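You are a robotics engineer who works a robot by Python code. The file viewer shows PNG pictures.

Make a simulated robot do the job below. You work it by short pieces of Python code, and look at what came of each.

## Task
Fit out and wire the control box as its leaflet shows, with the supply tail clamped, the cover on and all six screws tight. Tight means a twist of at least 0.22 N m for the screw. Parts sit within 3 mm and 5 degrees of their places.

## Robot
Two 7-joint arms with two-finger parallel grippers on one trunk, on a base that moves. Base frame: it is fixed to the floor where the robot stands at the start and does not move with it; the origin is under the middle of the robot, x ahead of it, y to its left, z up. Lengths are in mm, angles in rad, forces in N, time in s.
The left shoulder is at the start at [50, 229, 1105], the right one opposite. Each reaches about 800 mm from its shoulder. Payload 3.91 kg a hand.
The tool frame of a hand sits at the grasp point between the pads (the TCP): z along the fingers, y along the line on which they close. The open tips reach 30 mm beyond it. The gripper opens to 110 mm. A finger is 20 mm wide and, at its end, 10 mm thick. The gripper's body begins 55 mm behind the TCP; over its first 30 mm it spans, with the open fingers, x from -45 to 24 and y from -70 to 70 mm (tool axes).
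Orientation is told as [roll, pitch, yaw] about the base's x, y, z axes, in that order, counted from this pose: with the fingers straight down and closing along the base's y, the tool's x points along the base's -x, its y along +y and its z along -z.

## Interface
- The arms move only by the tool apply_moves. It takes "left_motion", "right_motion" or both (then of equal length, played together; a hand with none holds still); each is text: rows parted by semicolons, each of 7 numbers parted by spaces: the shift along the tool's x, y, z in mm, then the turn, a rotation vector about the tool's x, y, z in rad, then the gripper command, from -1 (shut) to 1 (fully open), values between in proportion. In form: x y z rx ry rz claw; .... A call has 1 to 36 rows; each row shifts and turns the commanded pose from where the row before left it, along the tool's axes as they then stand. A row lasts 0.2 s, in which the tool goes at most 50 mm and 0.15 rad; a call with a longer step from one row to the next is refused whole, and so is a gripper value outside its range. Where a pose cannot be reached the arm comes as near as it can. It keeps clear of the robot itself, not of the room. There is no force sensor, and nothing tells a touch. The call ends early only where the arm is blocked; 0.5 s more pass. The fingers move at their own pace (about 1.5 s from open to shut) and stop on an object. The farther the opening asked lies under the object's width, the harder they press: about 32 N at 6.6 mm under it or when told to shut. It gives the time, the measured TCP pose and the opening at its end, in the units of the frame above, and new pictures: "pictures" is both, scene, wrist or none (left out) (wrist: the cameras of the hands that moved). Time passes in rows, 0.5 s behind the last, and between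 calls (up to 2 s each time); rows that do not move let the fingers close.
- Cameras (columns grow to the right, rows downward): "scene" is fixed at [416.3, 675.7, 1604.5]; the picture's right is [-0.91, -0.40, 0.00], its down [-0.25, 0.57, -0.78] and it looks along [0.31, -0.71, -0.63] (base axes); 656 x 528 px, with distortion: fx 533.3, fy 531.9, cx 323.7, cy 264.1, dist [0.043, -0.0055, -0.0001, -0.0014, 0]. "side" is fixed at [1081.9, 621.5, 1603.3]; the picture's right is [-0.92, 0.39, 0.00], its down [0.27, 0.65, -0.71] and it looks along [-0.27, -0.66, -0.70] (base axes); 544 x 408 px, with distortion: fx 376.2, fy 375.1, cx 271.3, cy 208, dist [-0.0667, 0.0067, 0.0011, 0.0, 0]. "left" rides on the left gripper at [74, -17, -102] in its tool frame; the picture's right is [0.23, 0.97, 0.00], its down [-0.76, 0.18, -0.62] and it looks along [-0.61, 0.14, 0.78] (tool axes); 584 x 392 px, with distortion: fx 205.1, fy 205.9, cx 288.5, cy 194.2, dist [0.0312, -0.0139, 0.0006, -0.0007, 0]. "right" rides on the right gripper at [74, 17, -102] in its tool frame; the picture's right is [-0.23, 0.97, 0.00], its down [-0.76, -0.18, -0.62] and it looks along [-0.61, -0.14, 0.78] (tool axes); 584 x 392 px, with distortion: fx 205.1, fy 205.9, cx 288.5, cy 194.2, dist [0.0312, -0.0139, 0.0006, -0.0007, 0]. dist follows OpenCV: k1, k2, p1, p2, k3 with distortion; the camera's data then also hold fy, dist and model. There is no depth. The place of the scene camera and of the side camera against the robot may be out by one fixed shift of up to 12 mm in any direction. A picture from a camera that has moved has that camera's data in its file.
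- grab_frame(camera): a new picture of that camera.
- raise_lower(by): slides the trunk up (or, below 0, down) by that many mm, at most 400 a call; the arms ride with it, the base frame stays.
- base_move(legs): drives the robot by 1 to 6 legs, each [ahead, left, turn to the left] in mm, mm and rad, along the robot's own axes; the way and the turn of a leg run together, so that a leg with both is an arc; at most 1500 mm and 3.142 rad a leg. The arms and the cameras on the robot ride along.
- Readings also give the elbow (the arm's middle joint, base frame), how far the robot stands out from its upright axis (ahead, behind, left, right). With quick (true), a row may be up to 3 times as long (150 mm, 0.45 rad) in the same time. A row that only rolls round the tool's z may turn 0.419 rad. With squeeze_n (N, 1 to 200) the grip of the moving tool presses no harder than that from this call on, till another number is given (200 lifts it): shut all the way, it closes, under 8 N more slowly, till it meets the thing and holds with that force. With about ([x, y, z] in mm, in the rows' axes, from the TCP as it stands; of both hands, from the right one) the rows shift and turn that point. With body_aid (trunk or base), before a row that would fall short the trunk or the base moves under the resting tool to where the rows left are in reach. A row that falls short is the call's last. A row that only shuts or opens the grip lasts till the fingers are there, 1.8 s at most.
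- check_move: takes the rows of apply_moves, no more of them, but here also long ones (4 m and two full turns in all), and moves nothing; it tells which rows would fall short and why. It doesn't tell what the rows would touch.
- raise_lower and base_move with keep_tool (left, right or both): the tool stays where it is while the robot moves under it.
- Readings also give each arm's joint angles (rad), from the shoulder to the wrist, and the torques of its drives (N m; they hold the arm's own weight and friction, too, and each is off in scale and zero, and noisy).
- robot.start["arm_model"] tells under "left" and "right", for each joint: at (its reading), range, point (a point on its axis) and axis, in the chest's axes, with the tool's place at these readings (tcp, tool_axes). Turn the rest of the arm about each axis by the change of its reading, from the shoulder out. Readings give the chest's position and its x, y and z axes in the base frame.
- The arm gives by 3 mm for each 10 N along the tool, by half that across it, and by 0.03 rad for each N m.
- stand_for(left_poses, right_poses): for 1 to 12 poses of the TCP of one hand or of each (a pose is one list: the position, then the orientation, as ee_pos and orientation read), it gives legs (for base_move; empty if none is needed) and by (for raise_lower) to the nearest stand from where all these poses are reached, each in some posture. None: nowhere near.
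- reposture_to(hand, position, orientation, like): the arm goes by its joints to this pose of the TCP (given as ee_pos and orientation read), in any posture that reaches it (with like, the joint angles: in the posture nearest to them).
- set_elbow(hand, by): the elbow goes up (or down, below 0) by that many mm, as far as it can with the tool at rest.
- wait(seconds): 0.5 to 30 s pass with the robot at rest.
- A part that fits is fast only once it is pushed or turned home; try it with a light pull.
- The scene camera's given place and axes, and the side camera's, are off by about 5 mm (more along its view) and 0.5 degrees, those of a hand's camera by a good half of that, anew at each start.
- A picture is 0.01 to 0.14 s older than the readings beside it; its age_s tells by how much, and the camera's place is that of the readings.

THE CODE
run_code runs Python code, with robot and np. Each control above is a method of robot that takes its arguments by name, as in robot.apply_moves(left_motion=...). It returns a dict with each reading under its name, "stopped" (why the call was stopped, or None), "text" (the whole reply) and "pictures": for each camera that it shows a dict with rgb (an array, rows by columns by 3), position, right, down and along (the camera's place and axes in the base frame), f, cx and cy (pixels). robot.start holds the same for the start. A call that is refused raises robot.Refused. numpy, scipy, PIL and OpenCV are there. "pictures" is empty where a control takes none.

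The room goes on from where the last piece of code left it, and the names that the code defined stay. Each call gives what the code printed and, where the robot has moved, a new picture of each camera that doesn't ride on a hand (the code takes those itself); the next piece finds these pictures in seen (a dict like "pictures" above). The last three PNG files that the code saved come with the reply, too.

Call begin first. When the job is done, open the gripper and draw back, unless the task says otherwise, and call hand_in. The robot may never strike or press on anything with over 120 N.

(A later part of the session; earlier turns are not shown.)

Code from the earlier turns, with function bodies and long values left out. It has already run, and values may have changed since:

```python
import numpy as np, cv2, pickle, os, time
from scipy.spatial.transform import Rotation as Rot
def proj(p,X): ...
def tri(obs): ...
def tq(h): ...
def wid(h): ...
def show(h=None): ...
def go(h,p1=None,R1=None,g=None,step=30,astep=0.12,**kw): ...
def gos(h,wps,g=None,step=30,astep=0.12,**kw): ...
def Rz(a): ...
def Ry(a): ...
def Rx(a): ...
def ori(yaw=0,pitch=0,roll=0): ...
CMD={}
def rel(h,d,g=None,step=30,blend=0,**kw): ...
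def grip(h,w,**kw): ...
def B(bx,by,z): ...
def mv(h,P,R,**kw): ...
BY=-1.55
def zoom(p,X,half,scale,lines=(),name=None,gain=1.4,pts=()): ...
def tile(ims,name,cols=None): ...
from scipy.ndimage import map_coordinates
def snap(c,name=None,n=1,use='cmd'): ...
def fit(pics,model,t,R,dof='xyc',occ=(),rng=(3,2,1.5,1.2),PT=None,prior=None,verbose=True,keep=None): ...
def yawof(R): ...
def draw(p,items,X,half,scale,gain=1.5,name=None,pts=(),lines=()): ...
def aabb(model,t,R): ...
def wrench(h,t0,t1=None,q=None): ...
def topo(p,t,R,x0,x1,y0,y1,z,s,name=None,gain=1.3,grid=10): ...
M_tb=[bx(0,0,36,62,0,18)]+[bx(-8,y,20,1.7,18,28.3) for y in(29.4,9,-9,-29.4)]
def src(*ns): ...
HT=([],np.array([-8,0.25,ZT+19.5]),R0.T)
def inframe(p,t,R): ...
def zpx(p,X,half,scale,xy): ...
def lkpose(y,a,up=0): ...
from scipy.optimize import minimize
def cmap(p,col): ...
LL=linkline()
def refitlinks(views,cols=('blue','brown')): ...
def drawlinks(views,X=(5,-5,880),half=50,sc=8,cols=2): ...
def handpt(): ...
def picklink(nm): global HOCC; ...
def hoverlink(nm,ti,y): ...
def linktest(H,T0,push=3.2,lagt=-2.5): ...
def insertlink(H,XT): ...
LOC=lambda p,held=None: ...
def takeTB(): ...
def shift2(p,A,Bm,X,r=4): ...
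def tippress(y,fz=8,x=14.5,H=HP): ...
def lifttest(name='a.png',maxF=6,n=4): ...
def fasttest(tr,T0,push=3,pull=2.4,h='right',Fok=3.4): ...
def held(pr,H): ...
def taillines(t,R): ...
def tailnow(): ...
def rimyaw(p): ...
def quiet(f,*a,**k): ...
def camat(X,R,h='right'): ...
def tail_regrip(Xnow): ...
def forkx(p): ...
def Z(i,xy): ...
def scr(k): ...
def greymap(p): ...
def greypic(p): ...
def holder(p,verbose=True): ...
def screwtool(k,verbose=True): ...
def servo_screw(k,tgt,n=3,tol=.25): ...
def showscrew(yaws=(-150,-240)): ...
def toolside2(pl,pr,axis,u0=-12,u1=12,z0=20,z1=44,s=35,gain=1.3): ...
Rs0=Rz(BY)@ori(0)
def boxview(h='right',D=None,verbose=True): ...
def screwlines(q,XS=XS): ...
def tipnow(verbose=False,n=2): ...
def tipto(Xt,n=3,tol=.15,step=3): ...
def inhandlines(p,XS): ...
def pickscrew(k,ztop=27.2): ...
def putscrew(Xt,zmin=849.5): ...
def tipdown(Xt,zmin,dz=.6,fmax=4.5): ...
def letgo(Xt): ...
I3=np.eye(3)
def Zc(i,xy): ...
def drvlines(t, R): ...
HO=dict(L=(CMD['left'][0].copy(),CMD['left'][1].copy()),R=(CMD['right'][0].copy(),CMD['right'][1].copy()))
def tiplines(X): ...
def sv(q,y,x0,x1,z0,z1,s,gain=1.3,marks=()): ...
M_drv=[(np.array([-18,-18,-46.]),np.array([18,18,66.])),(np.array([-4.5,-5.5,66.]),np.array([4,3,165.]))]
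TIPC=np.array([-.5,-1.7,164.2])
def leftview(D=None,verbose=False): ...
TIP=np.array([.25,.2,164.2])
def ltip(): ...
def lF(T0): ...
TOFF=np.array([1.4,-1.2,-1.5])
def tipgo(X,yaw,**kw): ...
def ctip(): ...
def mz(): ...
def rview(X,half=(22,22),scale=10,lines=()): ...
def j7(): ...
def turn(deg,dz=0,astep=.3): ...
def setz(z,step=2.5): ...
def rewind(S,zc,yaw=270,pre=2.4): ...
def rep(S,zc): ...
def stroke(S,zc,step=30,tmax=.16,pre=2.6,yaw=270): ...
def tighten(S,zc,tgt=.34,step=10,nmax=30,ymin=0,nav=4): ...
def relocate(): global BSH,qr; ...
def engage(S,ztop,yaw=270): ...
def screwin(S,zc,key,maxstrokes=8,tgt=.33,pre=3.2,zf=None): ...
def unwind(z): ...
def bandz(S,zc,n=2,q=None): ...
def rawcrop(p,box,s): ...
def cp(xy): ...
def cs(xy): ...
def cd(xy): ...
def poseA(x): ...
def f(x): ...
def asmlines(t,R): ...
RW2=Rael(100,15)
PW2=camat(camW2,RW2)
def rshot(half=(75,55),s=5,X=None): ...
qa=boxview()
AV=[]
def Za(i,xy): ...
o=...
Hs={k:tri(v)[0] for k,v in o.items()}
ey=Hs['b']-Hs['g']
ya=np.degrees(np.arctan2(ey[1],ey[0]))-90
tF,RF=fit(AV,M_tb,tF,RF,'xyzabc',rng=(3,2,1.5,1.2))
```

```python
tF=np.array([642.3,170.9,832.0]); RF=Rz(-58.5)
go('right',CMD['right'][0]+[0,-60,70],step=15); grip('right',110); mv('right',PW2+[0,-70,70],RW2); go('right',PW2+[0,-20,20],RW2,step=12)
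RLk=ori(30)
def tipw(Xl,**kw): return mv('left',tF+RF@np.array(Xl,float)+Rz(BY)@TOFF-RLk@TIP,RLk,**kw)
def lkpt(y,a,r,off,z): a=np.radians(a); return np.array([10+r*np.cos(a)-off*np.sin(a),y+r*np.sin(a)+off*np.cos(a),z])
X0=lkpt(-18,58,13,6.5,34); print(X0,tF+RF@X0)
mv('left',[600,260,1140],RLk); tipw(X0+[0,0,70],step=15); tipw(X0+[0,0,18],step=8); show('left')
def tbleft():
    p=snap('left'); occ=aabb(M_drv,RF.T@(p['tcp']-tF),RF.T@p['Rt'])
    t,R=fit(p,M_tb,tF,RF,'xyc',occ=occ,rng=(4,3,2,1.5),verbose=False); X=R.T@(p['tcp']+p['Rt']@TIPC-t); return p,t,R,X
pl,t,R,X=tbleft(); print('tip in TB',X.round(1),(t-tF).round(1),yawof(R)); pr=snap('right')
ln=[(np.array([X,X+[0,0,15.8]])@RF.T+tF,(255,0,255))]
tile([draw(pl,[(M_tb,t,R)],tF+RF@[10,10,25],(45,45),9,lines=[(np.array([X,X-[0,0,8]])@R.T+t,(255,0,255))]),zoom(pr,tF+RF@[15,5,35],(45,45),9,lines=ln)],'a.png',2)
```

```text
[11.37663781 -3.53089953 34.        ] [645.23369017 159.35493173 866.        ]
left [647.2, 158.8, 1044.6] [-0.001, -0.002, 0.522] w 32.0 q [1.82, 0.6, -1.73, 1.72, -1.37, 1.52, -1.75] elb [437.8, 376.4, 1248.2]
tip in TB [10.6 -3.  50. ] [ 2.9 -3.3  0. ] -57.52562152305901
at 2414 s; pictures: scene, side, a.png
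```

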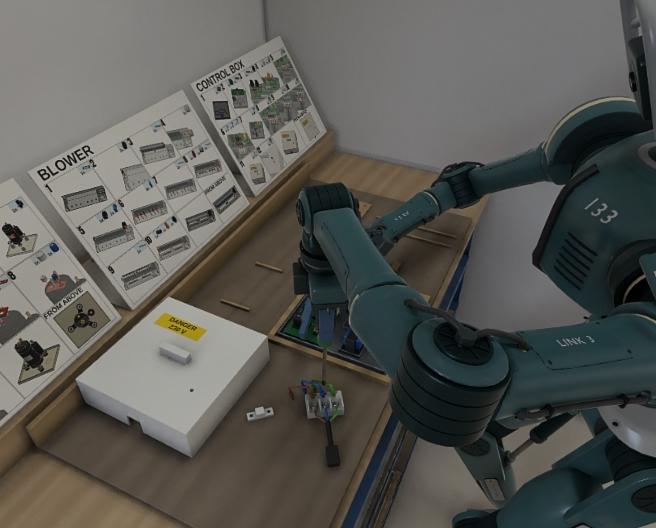

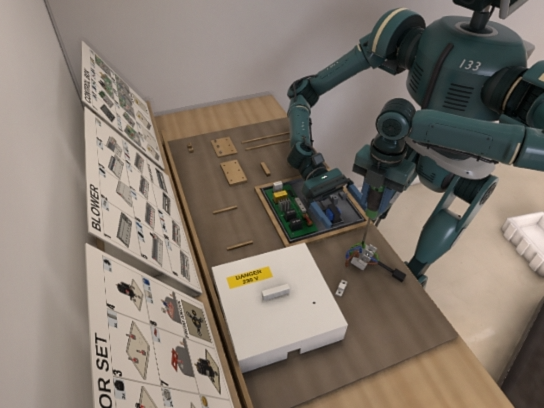

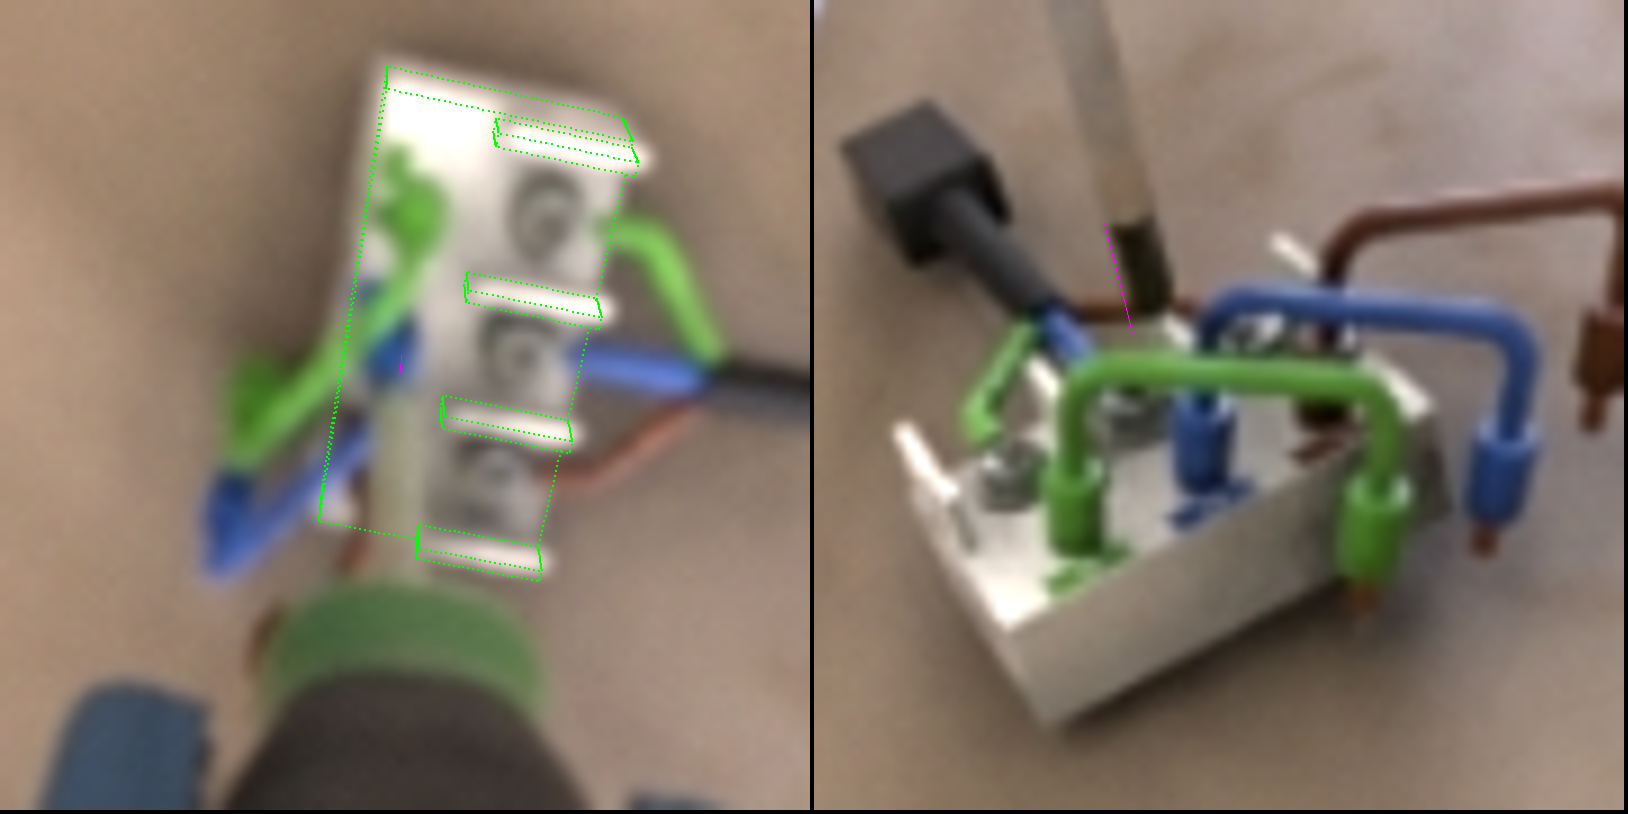

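```python
def tippath(Xs,step=3):
    return gos('left',[(tF+RF@np.array(X,float)+Rz(BY)@TOFF-RLk@TIP+RF@TCOR,RLk) for X in Xs],step=step,blend=0)
TCOR=np.array([.6,-.4,0])
def two(name='a.png',ims=None):
    pl,t,R,X=tbleft(); pr=snap('right'); print('tip in TB',X.round(1))
    return [topo(pl,t,R,-20,60,-40,60,44,6,gain=1.1,grid=10),zoom(pr,tF+RF@[22,5,30],(55,45),5)]
tippath([lkpt(-18,58,8,6.8,52),lkpt(-18,58,8,6.8,35)]); im=two()
tippath([lkpt(-18,a,r,5,35) for a,r in((58,8),(48,9),(40,13),(33,20),(25,27),(15,30))]); im+=two()
tile(im,'a.png',2)
```

```text
tip in TB [ 9.4 -6.9 33.5]
tip in TB [39.5 -6.7 33.3]
at 2419 s; pictures: scene, side, a.png
```

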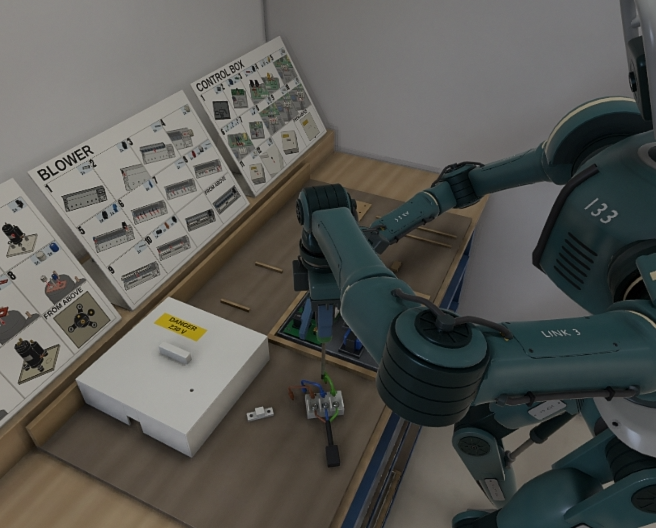

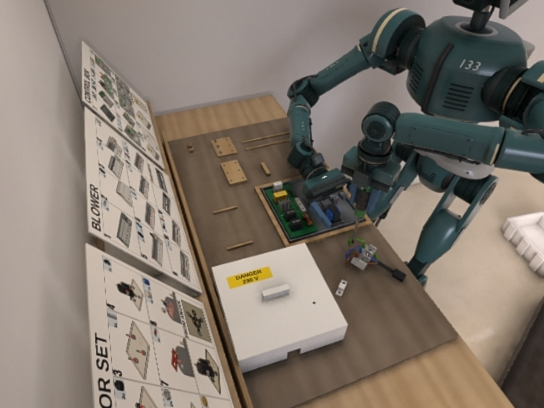

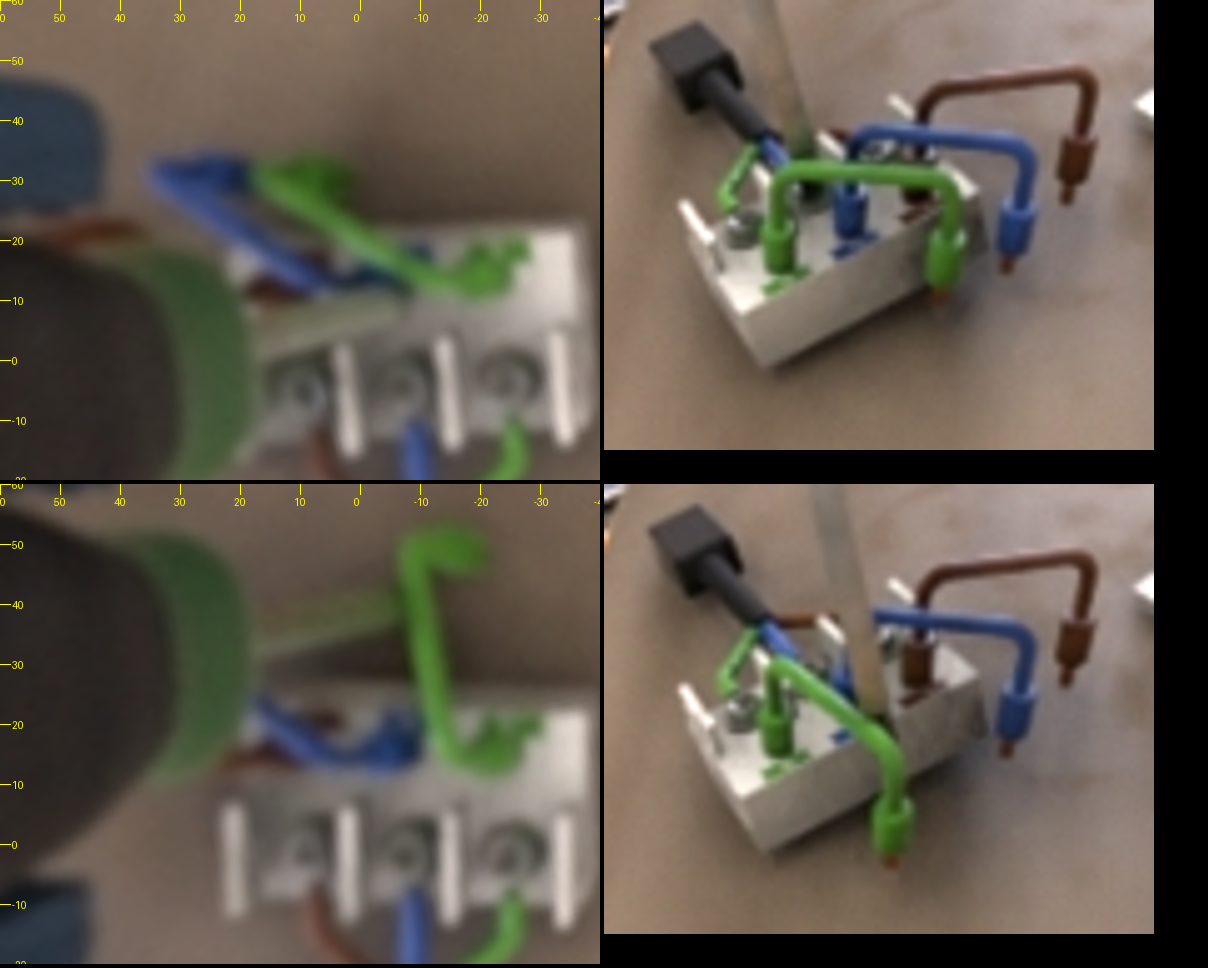

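```python
tippath([lkpt(-18,a,30,5,35) for a in(10,4)]); tippath([lkpt(-18,4,30,7,35),lkpt(-18,4,30,7,58)]); im=two()
tippath([lkpt(0,55,27,7,58),lkpt(0,55,27,7,35)]); im+=two()
tippath([lkpt(0,a,r,5,35) for a,r in((55,27),(45,28),(35,30),(25,30),(15,30),(5,30))]); im+=two()
tile(im,'a.png',2)
```

```text
tip in TB [40.1 -9.1 56.4]
tip in TB [20.8 28.  33.2]
tip in TB [43.4  9.9 33.4]
at 2429 s; pictures: scene, side, a.png
```

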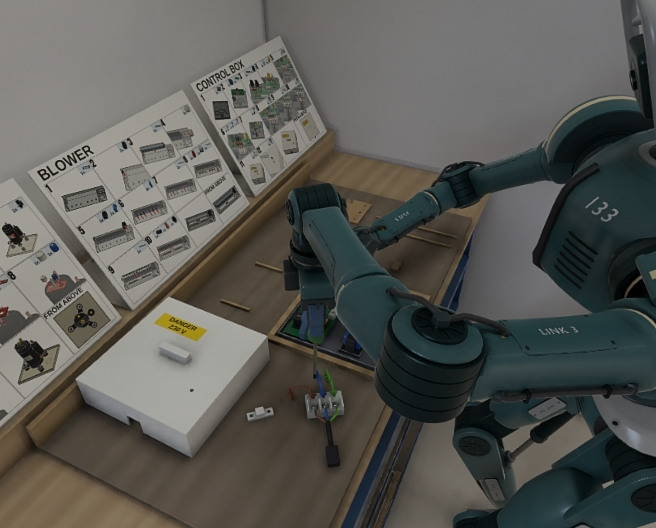

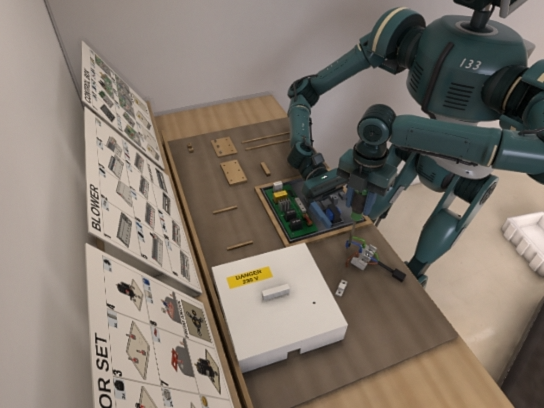

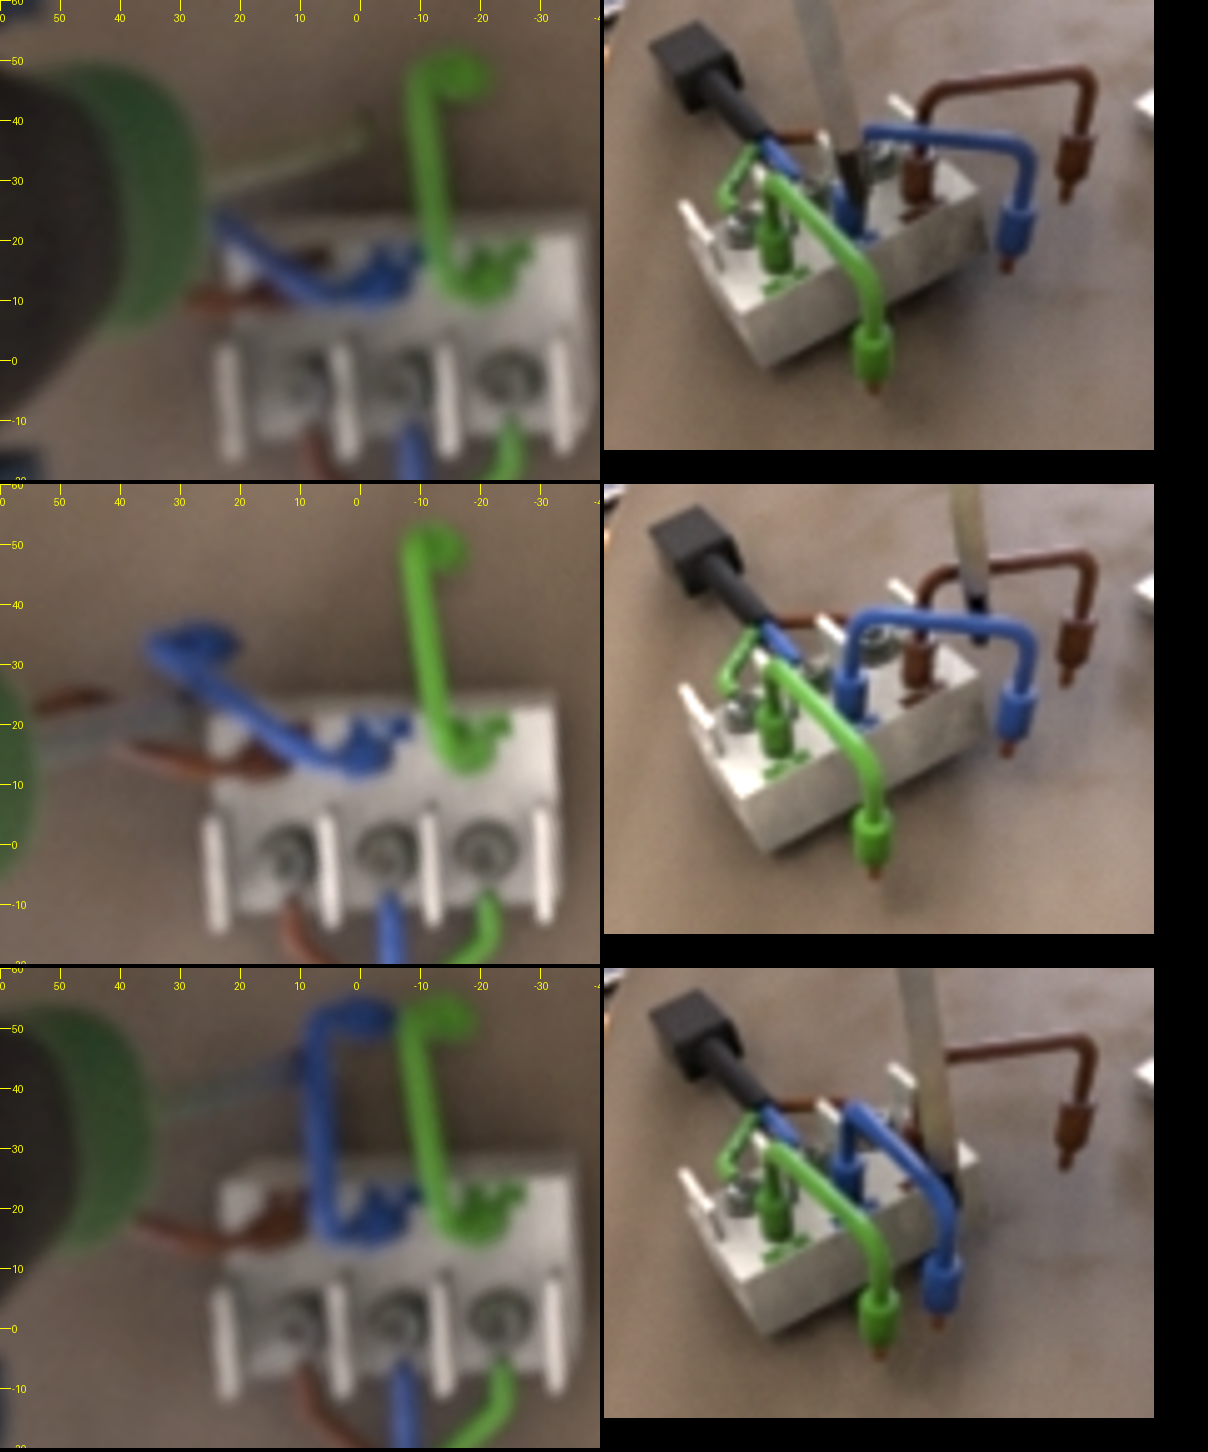

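```python
tippath([lkpt(0,5,30,7,35),lkpt(0,5,30,7,58)])
tippath([lkpt(18,75,28,10,58),lkpt(18,75,28,10,35)])
tippath([lkpt(18,a,r,5,35) for a,r in((75,28),(65,28),(55,29),(45,30),(35,30),(25,30),(15,30),(3,30))]); tippath([lkpt(18,3,30,8,35),lkpt(18,3,30,8,58)])
tippath([lkpt(-18,0,30,9.5,58),lkpt(-18,0,30,9.5,35),lkpt(-18,0,30,5.2,35),lkpt(-18,0,30,8.5,35),lkpt(-18,0,30,8.5,60)]); im=two()
rel('left',[0,0,90],step=12); mv('left',[520,400,1150],ori(60))
go('right',PW2+[0,-40,90],RW2,step=15)
RT_=RF@ori(0); mv('right',tF+RF@[55,-17,125],RT_); grip('right',80); go('right',tF+RF@[75,-17,92],RT_,step=10); p=snap('right')
tF,RF=fit(p,M_tb,tF,RF,'xyc',rng=(4,3,2,1.5,1.2)); print(tF,yawof(RF))
topo(p,tF,RF,-20,60,-40,40,44,12,gain=1.3,grid=5,name='a.png')
```

```text
tip in TB [43.4 -8.  58. ]
fit t [641.6  170.39 832.  ] n 101 / 278 res 0.35
[641.59944137 170.38595494 832.        ] -58.43964094107433
at 2460 s; pictures: scene, side, a.png
```

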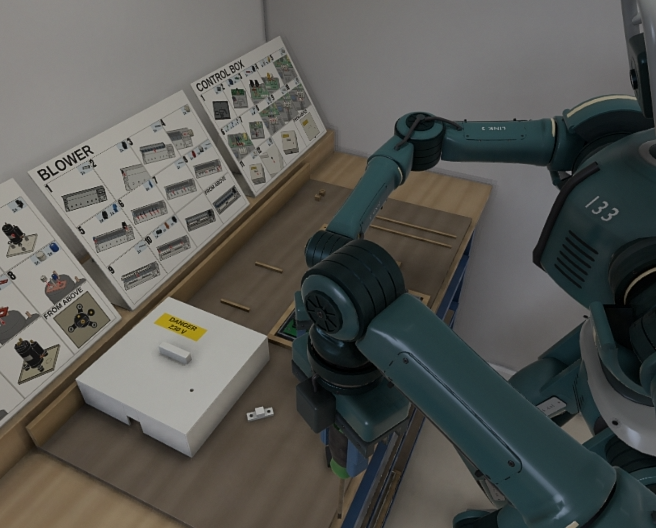

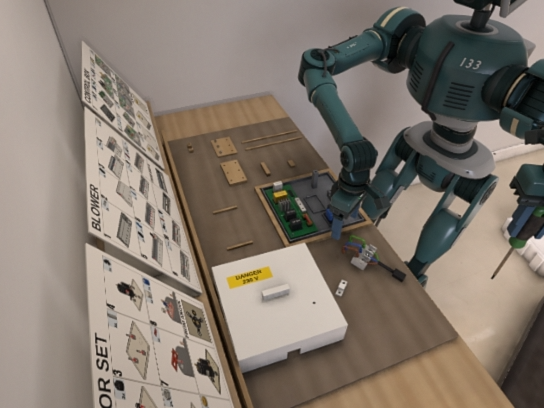

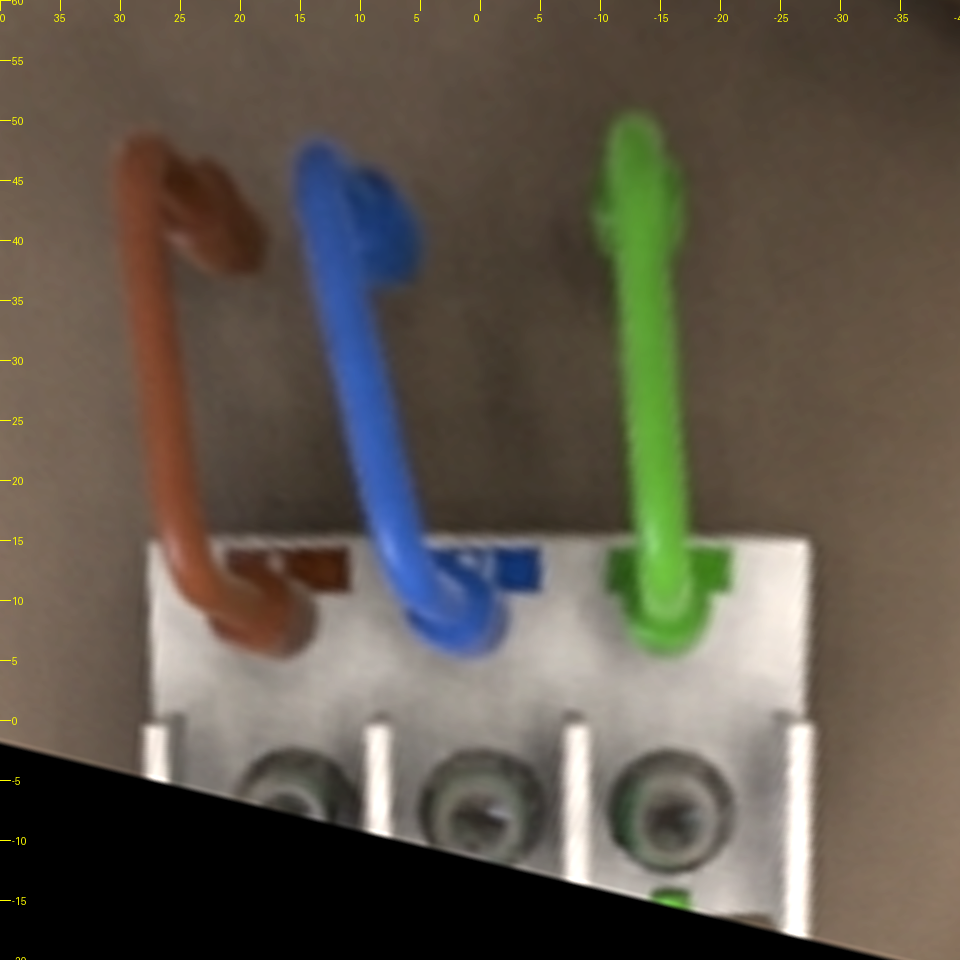

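```python
def tbview(verbose=False):
    p=snap('right'); occ=[b for y in(-18,0,18) for b in [(np.array([6,y-7.,18]),np.array([52,y+7.,49]))]]
    t,R=fit(p,M_tb,tF,RF,'xyc',occ=occ,rng=(3,2,1.5,1.2),verbose=verbose); q=inframe(p,t,R); q['tcp']=R.T@(p['tcp']-t); q['Rt']=R.T@p['Rt']; q['tb']=(t,R); return q
def handto(X,yaw=0,n=2,tol=.2,step=3):
    for i in range(n+1):
        q=tbview(); d=np.array(X,float)-q['tcp']; ey=yaw-yawof(q['Rt']@ori(0).T)
        if i==n or (abs(d[1])<tol and abs(d[0])<1 and abs(d[2])<1 and abs(ey)<.4): break
        P,Rc=CMD['right']; go('right',P+RF@d*(1 if i==0 else .8),Rz(ey)@Rc if abs(ey)>.25 else Rc,step=step,blend=0)
    print('hand',q['tcp'].round(2),'yaw %.2f'%(yaw-ey)); return q
def comb(y,y0,a0):
    grip('right',8.5); go('right',tF+RF@[28.5,y0,29+56],RF@ori(a0),step=8); q=handto([28.5,y0,29+53],a0,n=1); im0=topo(q,np.zeros(3),I3,-20,60,-40,40,44,7,gain=1.3,grid=5)
    T0=tq('right'); rel('right',[0,0,-14],step=2); print(wrench('right',T0)[0].round(1)); grip('right',4.6); print(wid('right'))
    q=handto([28.5,y+.15,29+39],0,n=3,step=1.5); im1=topo(q,np.zeros(3),I3,-20,60,-40,40,44,7,gain=1.3,grid=5)
    grip('right',8); rel('right',[0,0,16],step=3); return [im0,im1]
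def linkcheck():
    go('right',tF+RF@[65,-17,92],RF@ori(0),step=10); grip('right',60); q=tbview(); return q,topo(q,np.zeros(3),I3,-20,60,-40,40,44,7,gain=1.3,grid=5)
rel('right',[0,0,10],step=5)
im=comb(-18,-14.5,4); q,i2=linkcheck(); tile(im+[i2],'a.png',3)
```

```text
hand [ 30.98 -13.61  82.29] yaw 7.10
[-0.9 -1.9 -0.8]
5.3
hand [ 28.56 -15.74  67.93] yaw 3.41
at 2474 s; pictures: scene, side, a.png
```

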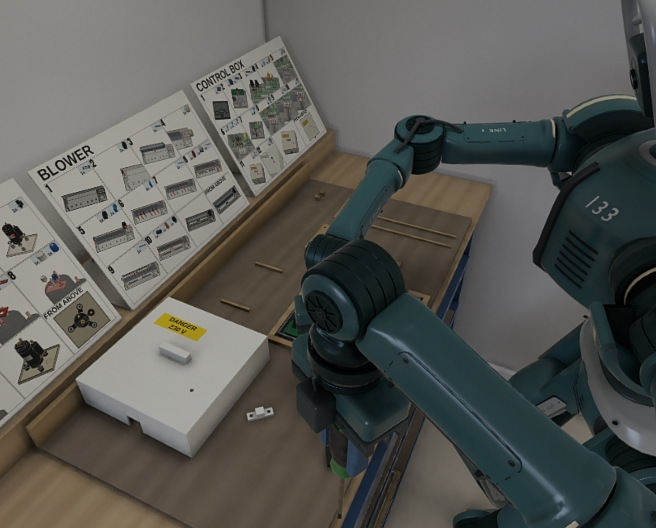

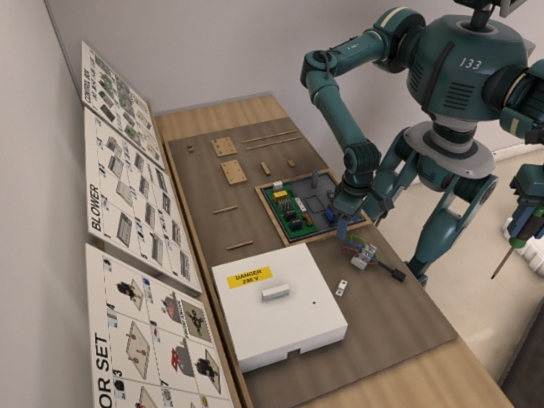

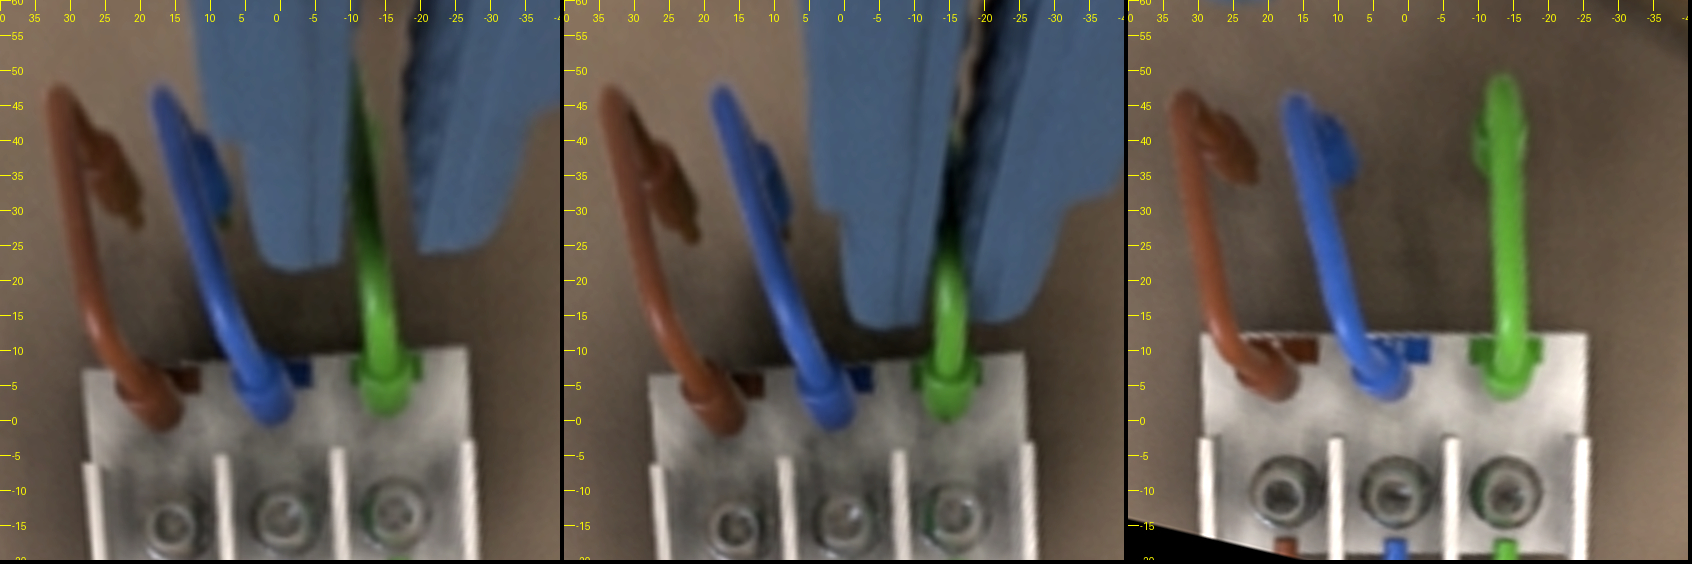

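```python
_xs=np.arange(-17.3,1.5,1.); WY=(-29.4,-9,9,29.4)
_on=np.array([(x,y,28.3) for y in WY for x in _xs]); _off=np.array([(x,y+s*2.2,28.3) for y in WY for x in _xs for s in(1,-1)])
_e1=np.array([(x,y,28.3) for y in WY for x in(-17.2,1.2)]); _e0=np.array([(x,y,28.3) for y in WY for x in(-19,3)])
def wallfit(p,t,R,rng=3.,rot=3.,dz=True):
    G=p['rgb'].astype(np.float32).mean(2); Gs=cv2.GaussianBlur(G,(0,0),.6); c=np.array([-8,0,28.3])
    def ps(x): Rn=R@Rz(x[2]); return t+R@(c+[x[0],x[1],x[3]])-Rn@c,Rn
    def sc(x,G=Gs):
        tt,Rn=ps(x); S=lambda X:map_coordinates(G,proj(p,X@Rn.T+tt)[:,::-1].T,order=1,mode='nearest')
        on=S(_on); off=S(_off).reshape(-1,2).mean(1); return -((on-off).mean()+.35*(S(_e1)-S(_e0)).mean())+.3*x[3]**2
    g=[(sc((a,b,r,0)),(a,b,r,0)) for a in np.arange(-rng,rng+.1,1.5) for b in np.arange(-rng,rng+.1,.75) for r in np.arange(-rot,rot+.1,1.5)]
    x=np.array(min(g)[1],float); r=minimize(sc,x,method='Nelder-Mead',options=dict(xatol=.01,fatol=.005,initial_simplex=np.vstack([x,x+np.diag([.6,.4,.7,.8])])))
    return (*ps(r.x),r.x,-r.fun)
def tbview(verbose=False):
    p=snap('right'); t,R,x,s=wallfit(p,tF,RF)
    if verbose: print('wallfit',x.round(2),round(s,1))
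    q=inframe(p,t,R); q['tcp']=R.T@(p['tcp']-t); q['Rt']=R.T@p['Rt']; q['tb']=(t,R); return q
ims=[]
for X in([65,-17,92],[28.5,-17,85],[28.5,17,85]):
    go('right',tF+RF@X,RF@ori(0),step=10); q=tbview(True); print(q['tb'][0].round(2),yawof(q['tb'][1])); ims.append(topo(q,np.zeros(3),I3,-25,55,-40,40,28.3,7,gain=1.2,grid=5))
tile(ims,'a.png',3)
```

```text
wallfit [-3.31  2.08 -0.2   0.59] 119.3
[641.61 174.28 832.59] -58.64231254751323
wallfit [-2.46  1.83 -0.45  1.05] 99.4
[641.82 173.41 833.05] -58.891063747042274
wallfit [-2.23  0.25 -0.55  1.59] 93.9
[640.59 172.38 833.59] -58.985424873895695
at 2477 s; pictures: scene, side, a.png
```

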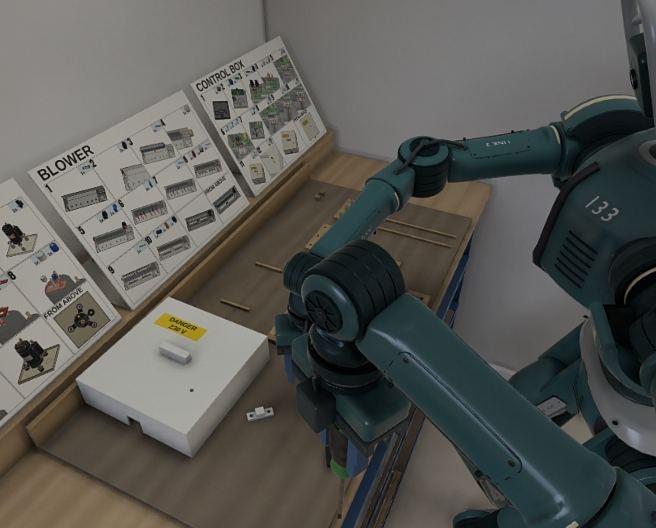

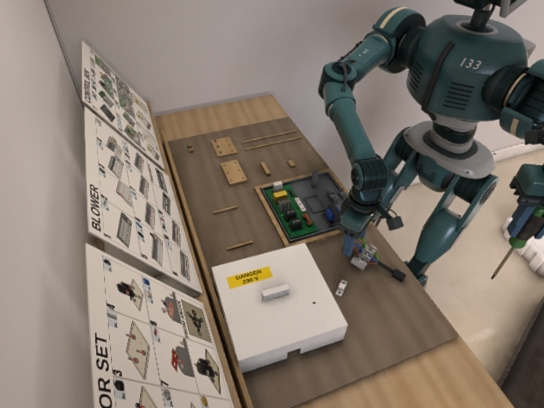

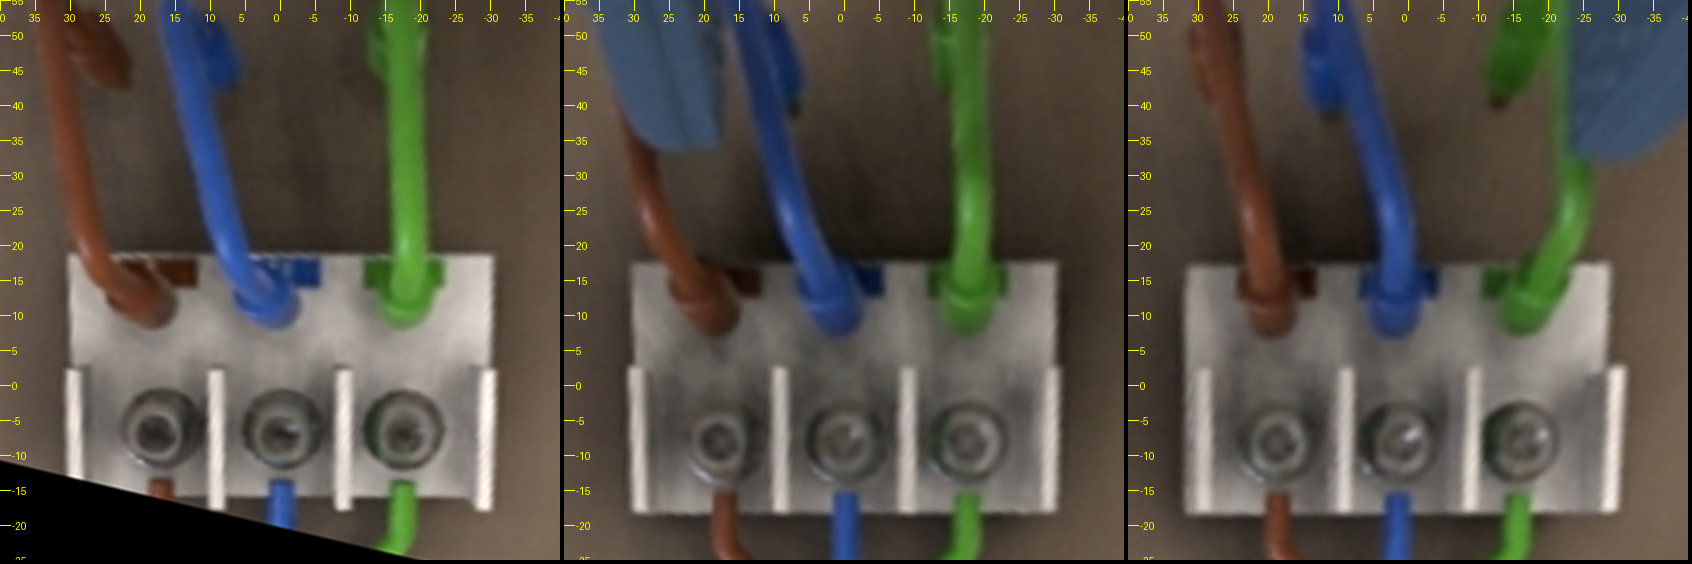

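```python
tF=np.array([641.4,173.3,832.7]); RF=Rz(-58.8)
def comb(y,y0,a0):
    go('right',tF+RF@[28.5,y0,29+58],RF@ori(a0),step=8); grip('right',8.5); q=handto([28.5,y0,29+53],a0,n=1); im0=topo(q,np.zeros(3),I3,-20,60,-40,40,44,7,gain=1.3,grid=5)
    T0=tq('right'); rel('right',[0,0,-14],step=2); print(wrench('right',T0)[0].round(1)); grip('right',4.6); 
    q=handto([28.5,y+.15,29+39],0,n=3,step=1.5); grip('right',2.8); print(wid('right')); q=handto([28.5,y+.15,29+39],0,n=1,step=1.5,tol=.3); im1=topo(q,np.zeros(3),I3,-20,60,-40,40,44,7,gain=1.3,grid=5)
    grip('right',7); rel('right',[0,0,16],step=3); return [im0,im1]
im=comb(-18,-16.3,0)+comb(0,9,13); q,i2=linkcheck(); tile(im+[i2],'a.png',3)
```

```text
hand [ 29.22 -14.78  82.61] yaw -0.08
[ 0.1  0.3 -0.1]
hand [ 28.71 -17.66  67.07] yaw -0.19
8.0
hand [ 28.92 -18.9   68.81] yaw 0.16
hand [28.81  9.72 80.98] yaw 13.22
[ -0.4   0.3 -18.3]
hand [28.24  0.54 65.44] yaw -0.38
4.4
hand [28.28 -0.21 67.58] yaw -0.31
at 2503 s; pictures: scene, side, a.png
```

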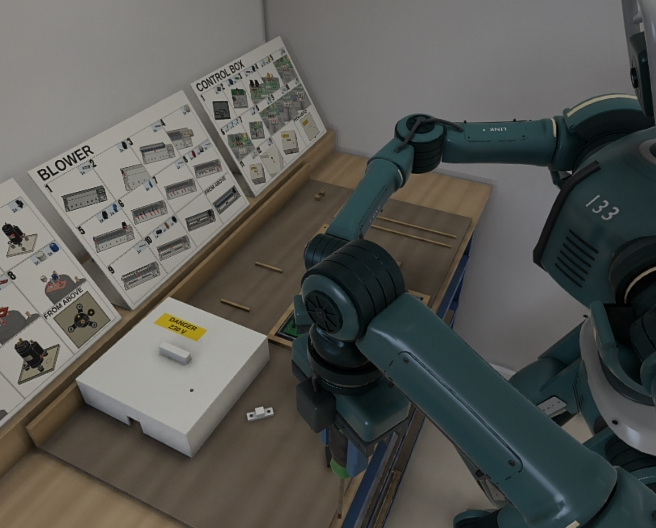

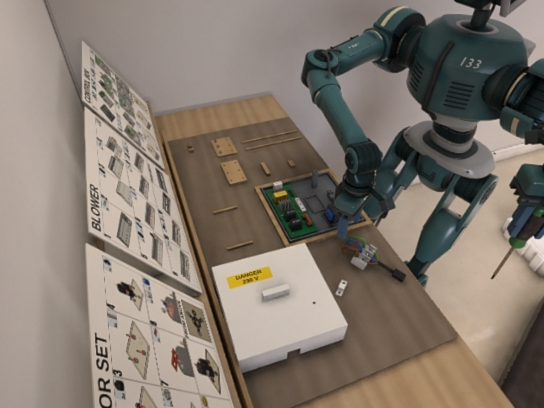

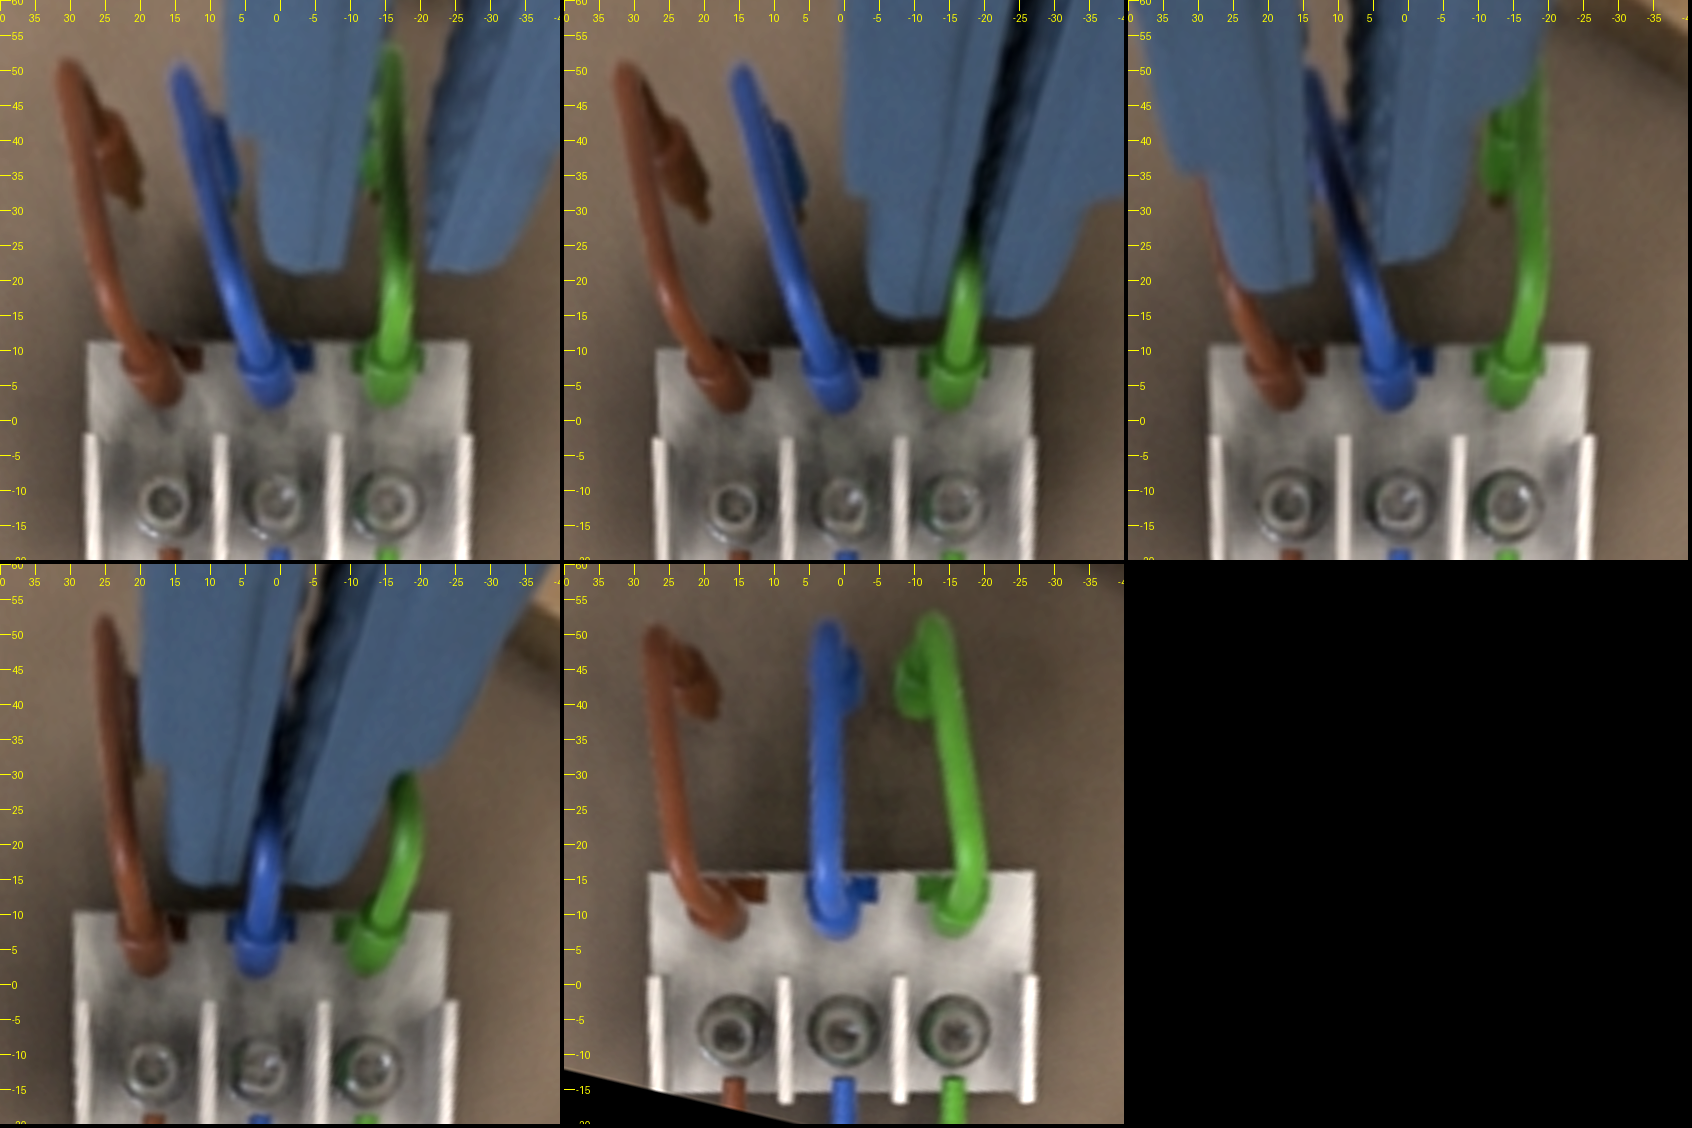

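```python
YK={'green':-18,'blue':0,'brown':18}; LS={'green':[0,4,6.],'blue':[0,4,0.],'brown':[0,4,4.]}
def lkR(x): return Rz(x[2])@Ry(x[1])@Rx(x[0])
def lkP(y,x,dz=0): R=lkR(x); return np.array([10,y,14+dz])+R@[18.5,0,4],R
def linkfit(qs,cols=YK,verbose=True):
    for col in cols:
        x=np.array(LS[col],float)
        for b in(2.5,1.5,1.):
            Ms=[cv2.GaussianBlur(cmap(v,col),(0,0),b) for v in qs]
            def f(y):
                t,R=lkP(YK[col],y); X=LL@R.T+t
                return -sum(map_coordinates(M,proj(v,X)[:,::-1].T,order=1).mean() for v,M in zip(qs,Ms))+2e-5*(y**2).sum()
            r=minimize(f,x,method='Powell',options=dict(xtol=1e-2,ftol=1e-6)); x=r.x
        LS[col]=x; t,R=lkP(YK[col],x)
        if verbose: print(col,'lean/pitch/swing',x.round(1),'pin tip',(t+R@[18.5,0,-8]-[47,YK[col],10]).round(2),'bar y',[(t+R@[s,0,28])[1].round(1) for s in(-10,10)],'score %.2f'%(-r.fun/len(qs)))
def linkdraw(q,half=(55,50),s=6,X=(25,0,28)):
    ln=[]
    for col in YK:
        t,R=lkP(YK[col],LS[col]); ln.append((np.array([[-18.5,0,0],[-18.5,0,23],[-13.5,0,28],[13.5,0,28],[18.5,0,23],[18.5,0,-8]])@R.T+t,(255,0,255)))
    return zoom(q,X,half,s,lines=ln)
def twoviews():
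    qs=[]
    for X in([55,-17,92],[10,-45,88]):
        go('right',tF+RF@X,RF@ori(0),step=10); qs.append(tbview())
    linkfit(qs); tile([linkdraw(q) for q in qs],'a.png',2); return qs
grip('right',100); qs=twoviews(); print([ (q['tb'][0].round(1),round(yawof(q['tb'][1]),1)) for q in qs])
```

```text
green lean/pitch/swing [1.1 7.3 6.6] pin tip [-1.06  4.25 -4.66] bar y [np.float64(-17.2), np.float64(-14.9)] score 0.77
blue lean/pitch/swing [-4.6  7.5 -0.1] pin tip [-0.84 -0.38 -4.81] bar y [np.float64(2.5), np.float64(2.5)] score 0.77
brown lean/pitch/swing [-6.7  9.4  7.7] pin tip [-1.41  4.36 -5.98] bar y [np.float64(23.5), np.float64(26.2)] score 0.46
[(array([640.8, 172.1, 833.2]), -58.8), (array([642.1, 173.1, 833.3]), -57.9)]
at 2507 s; pictures: scene, side, a.png
```

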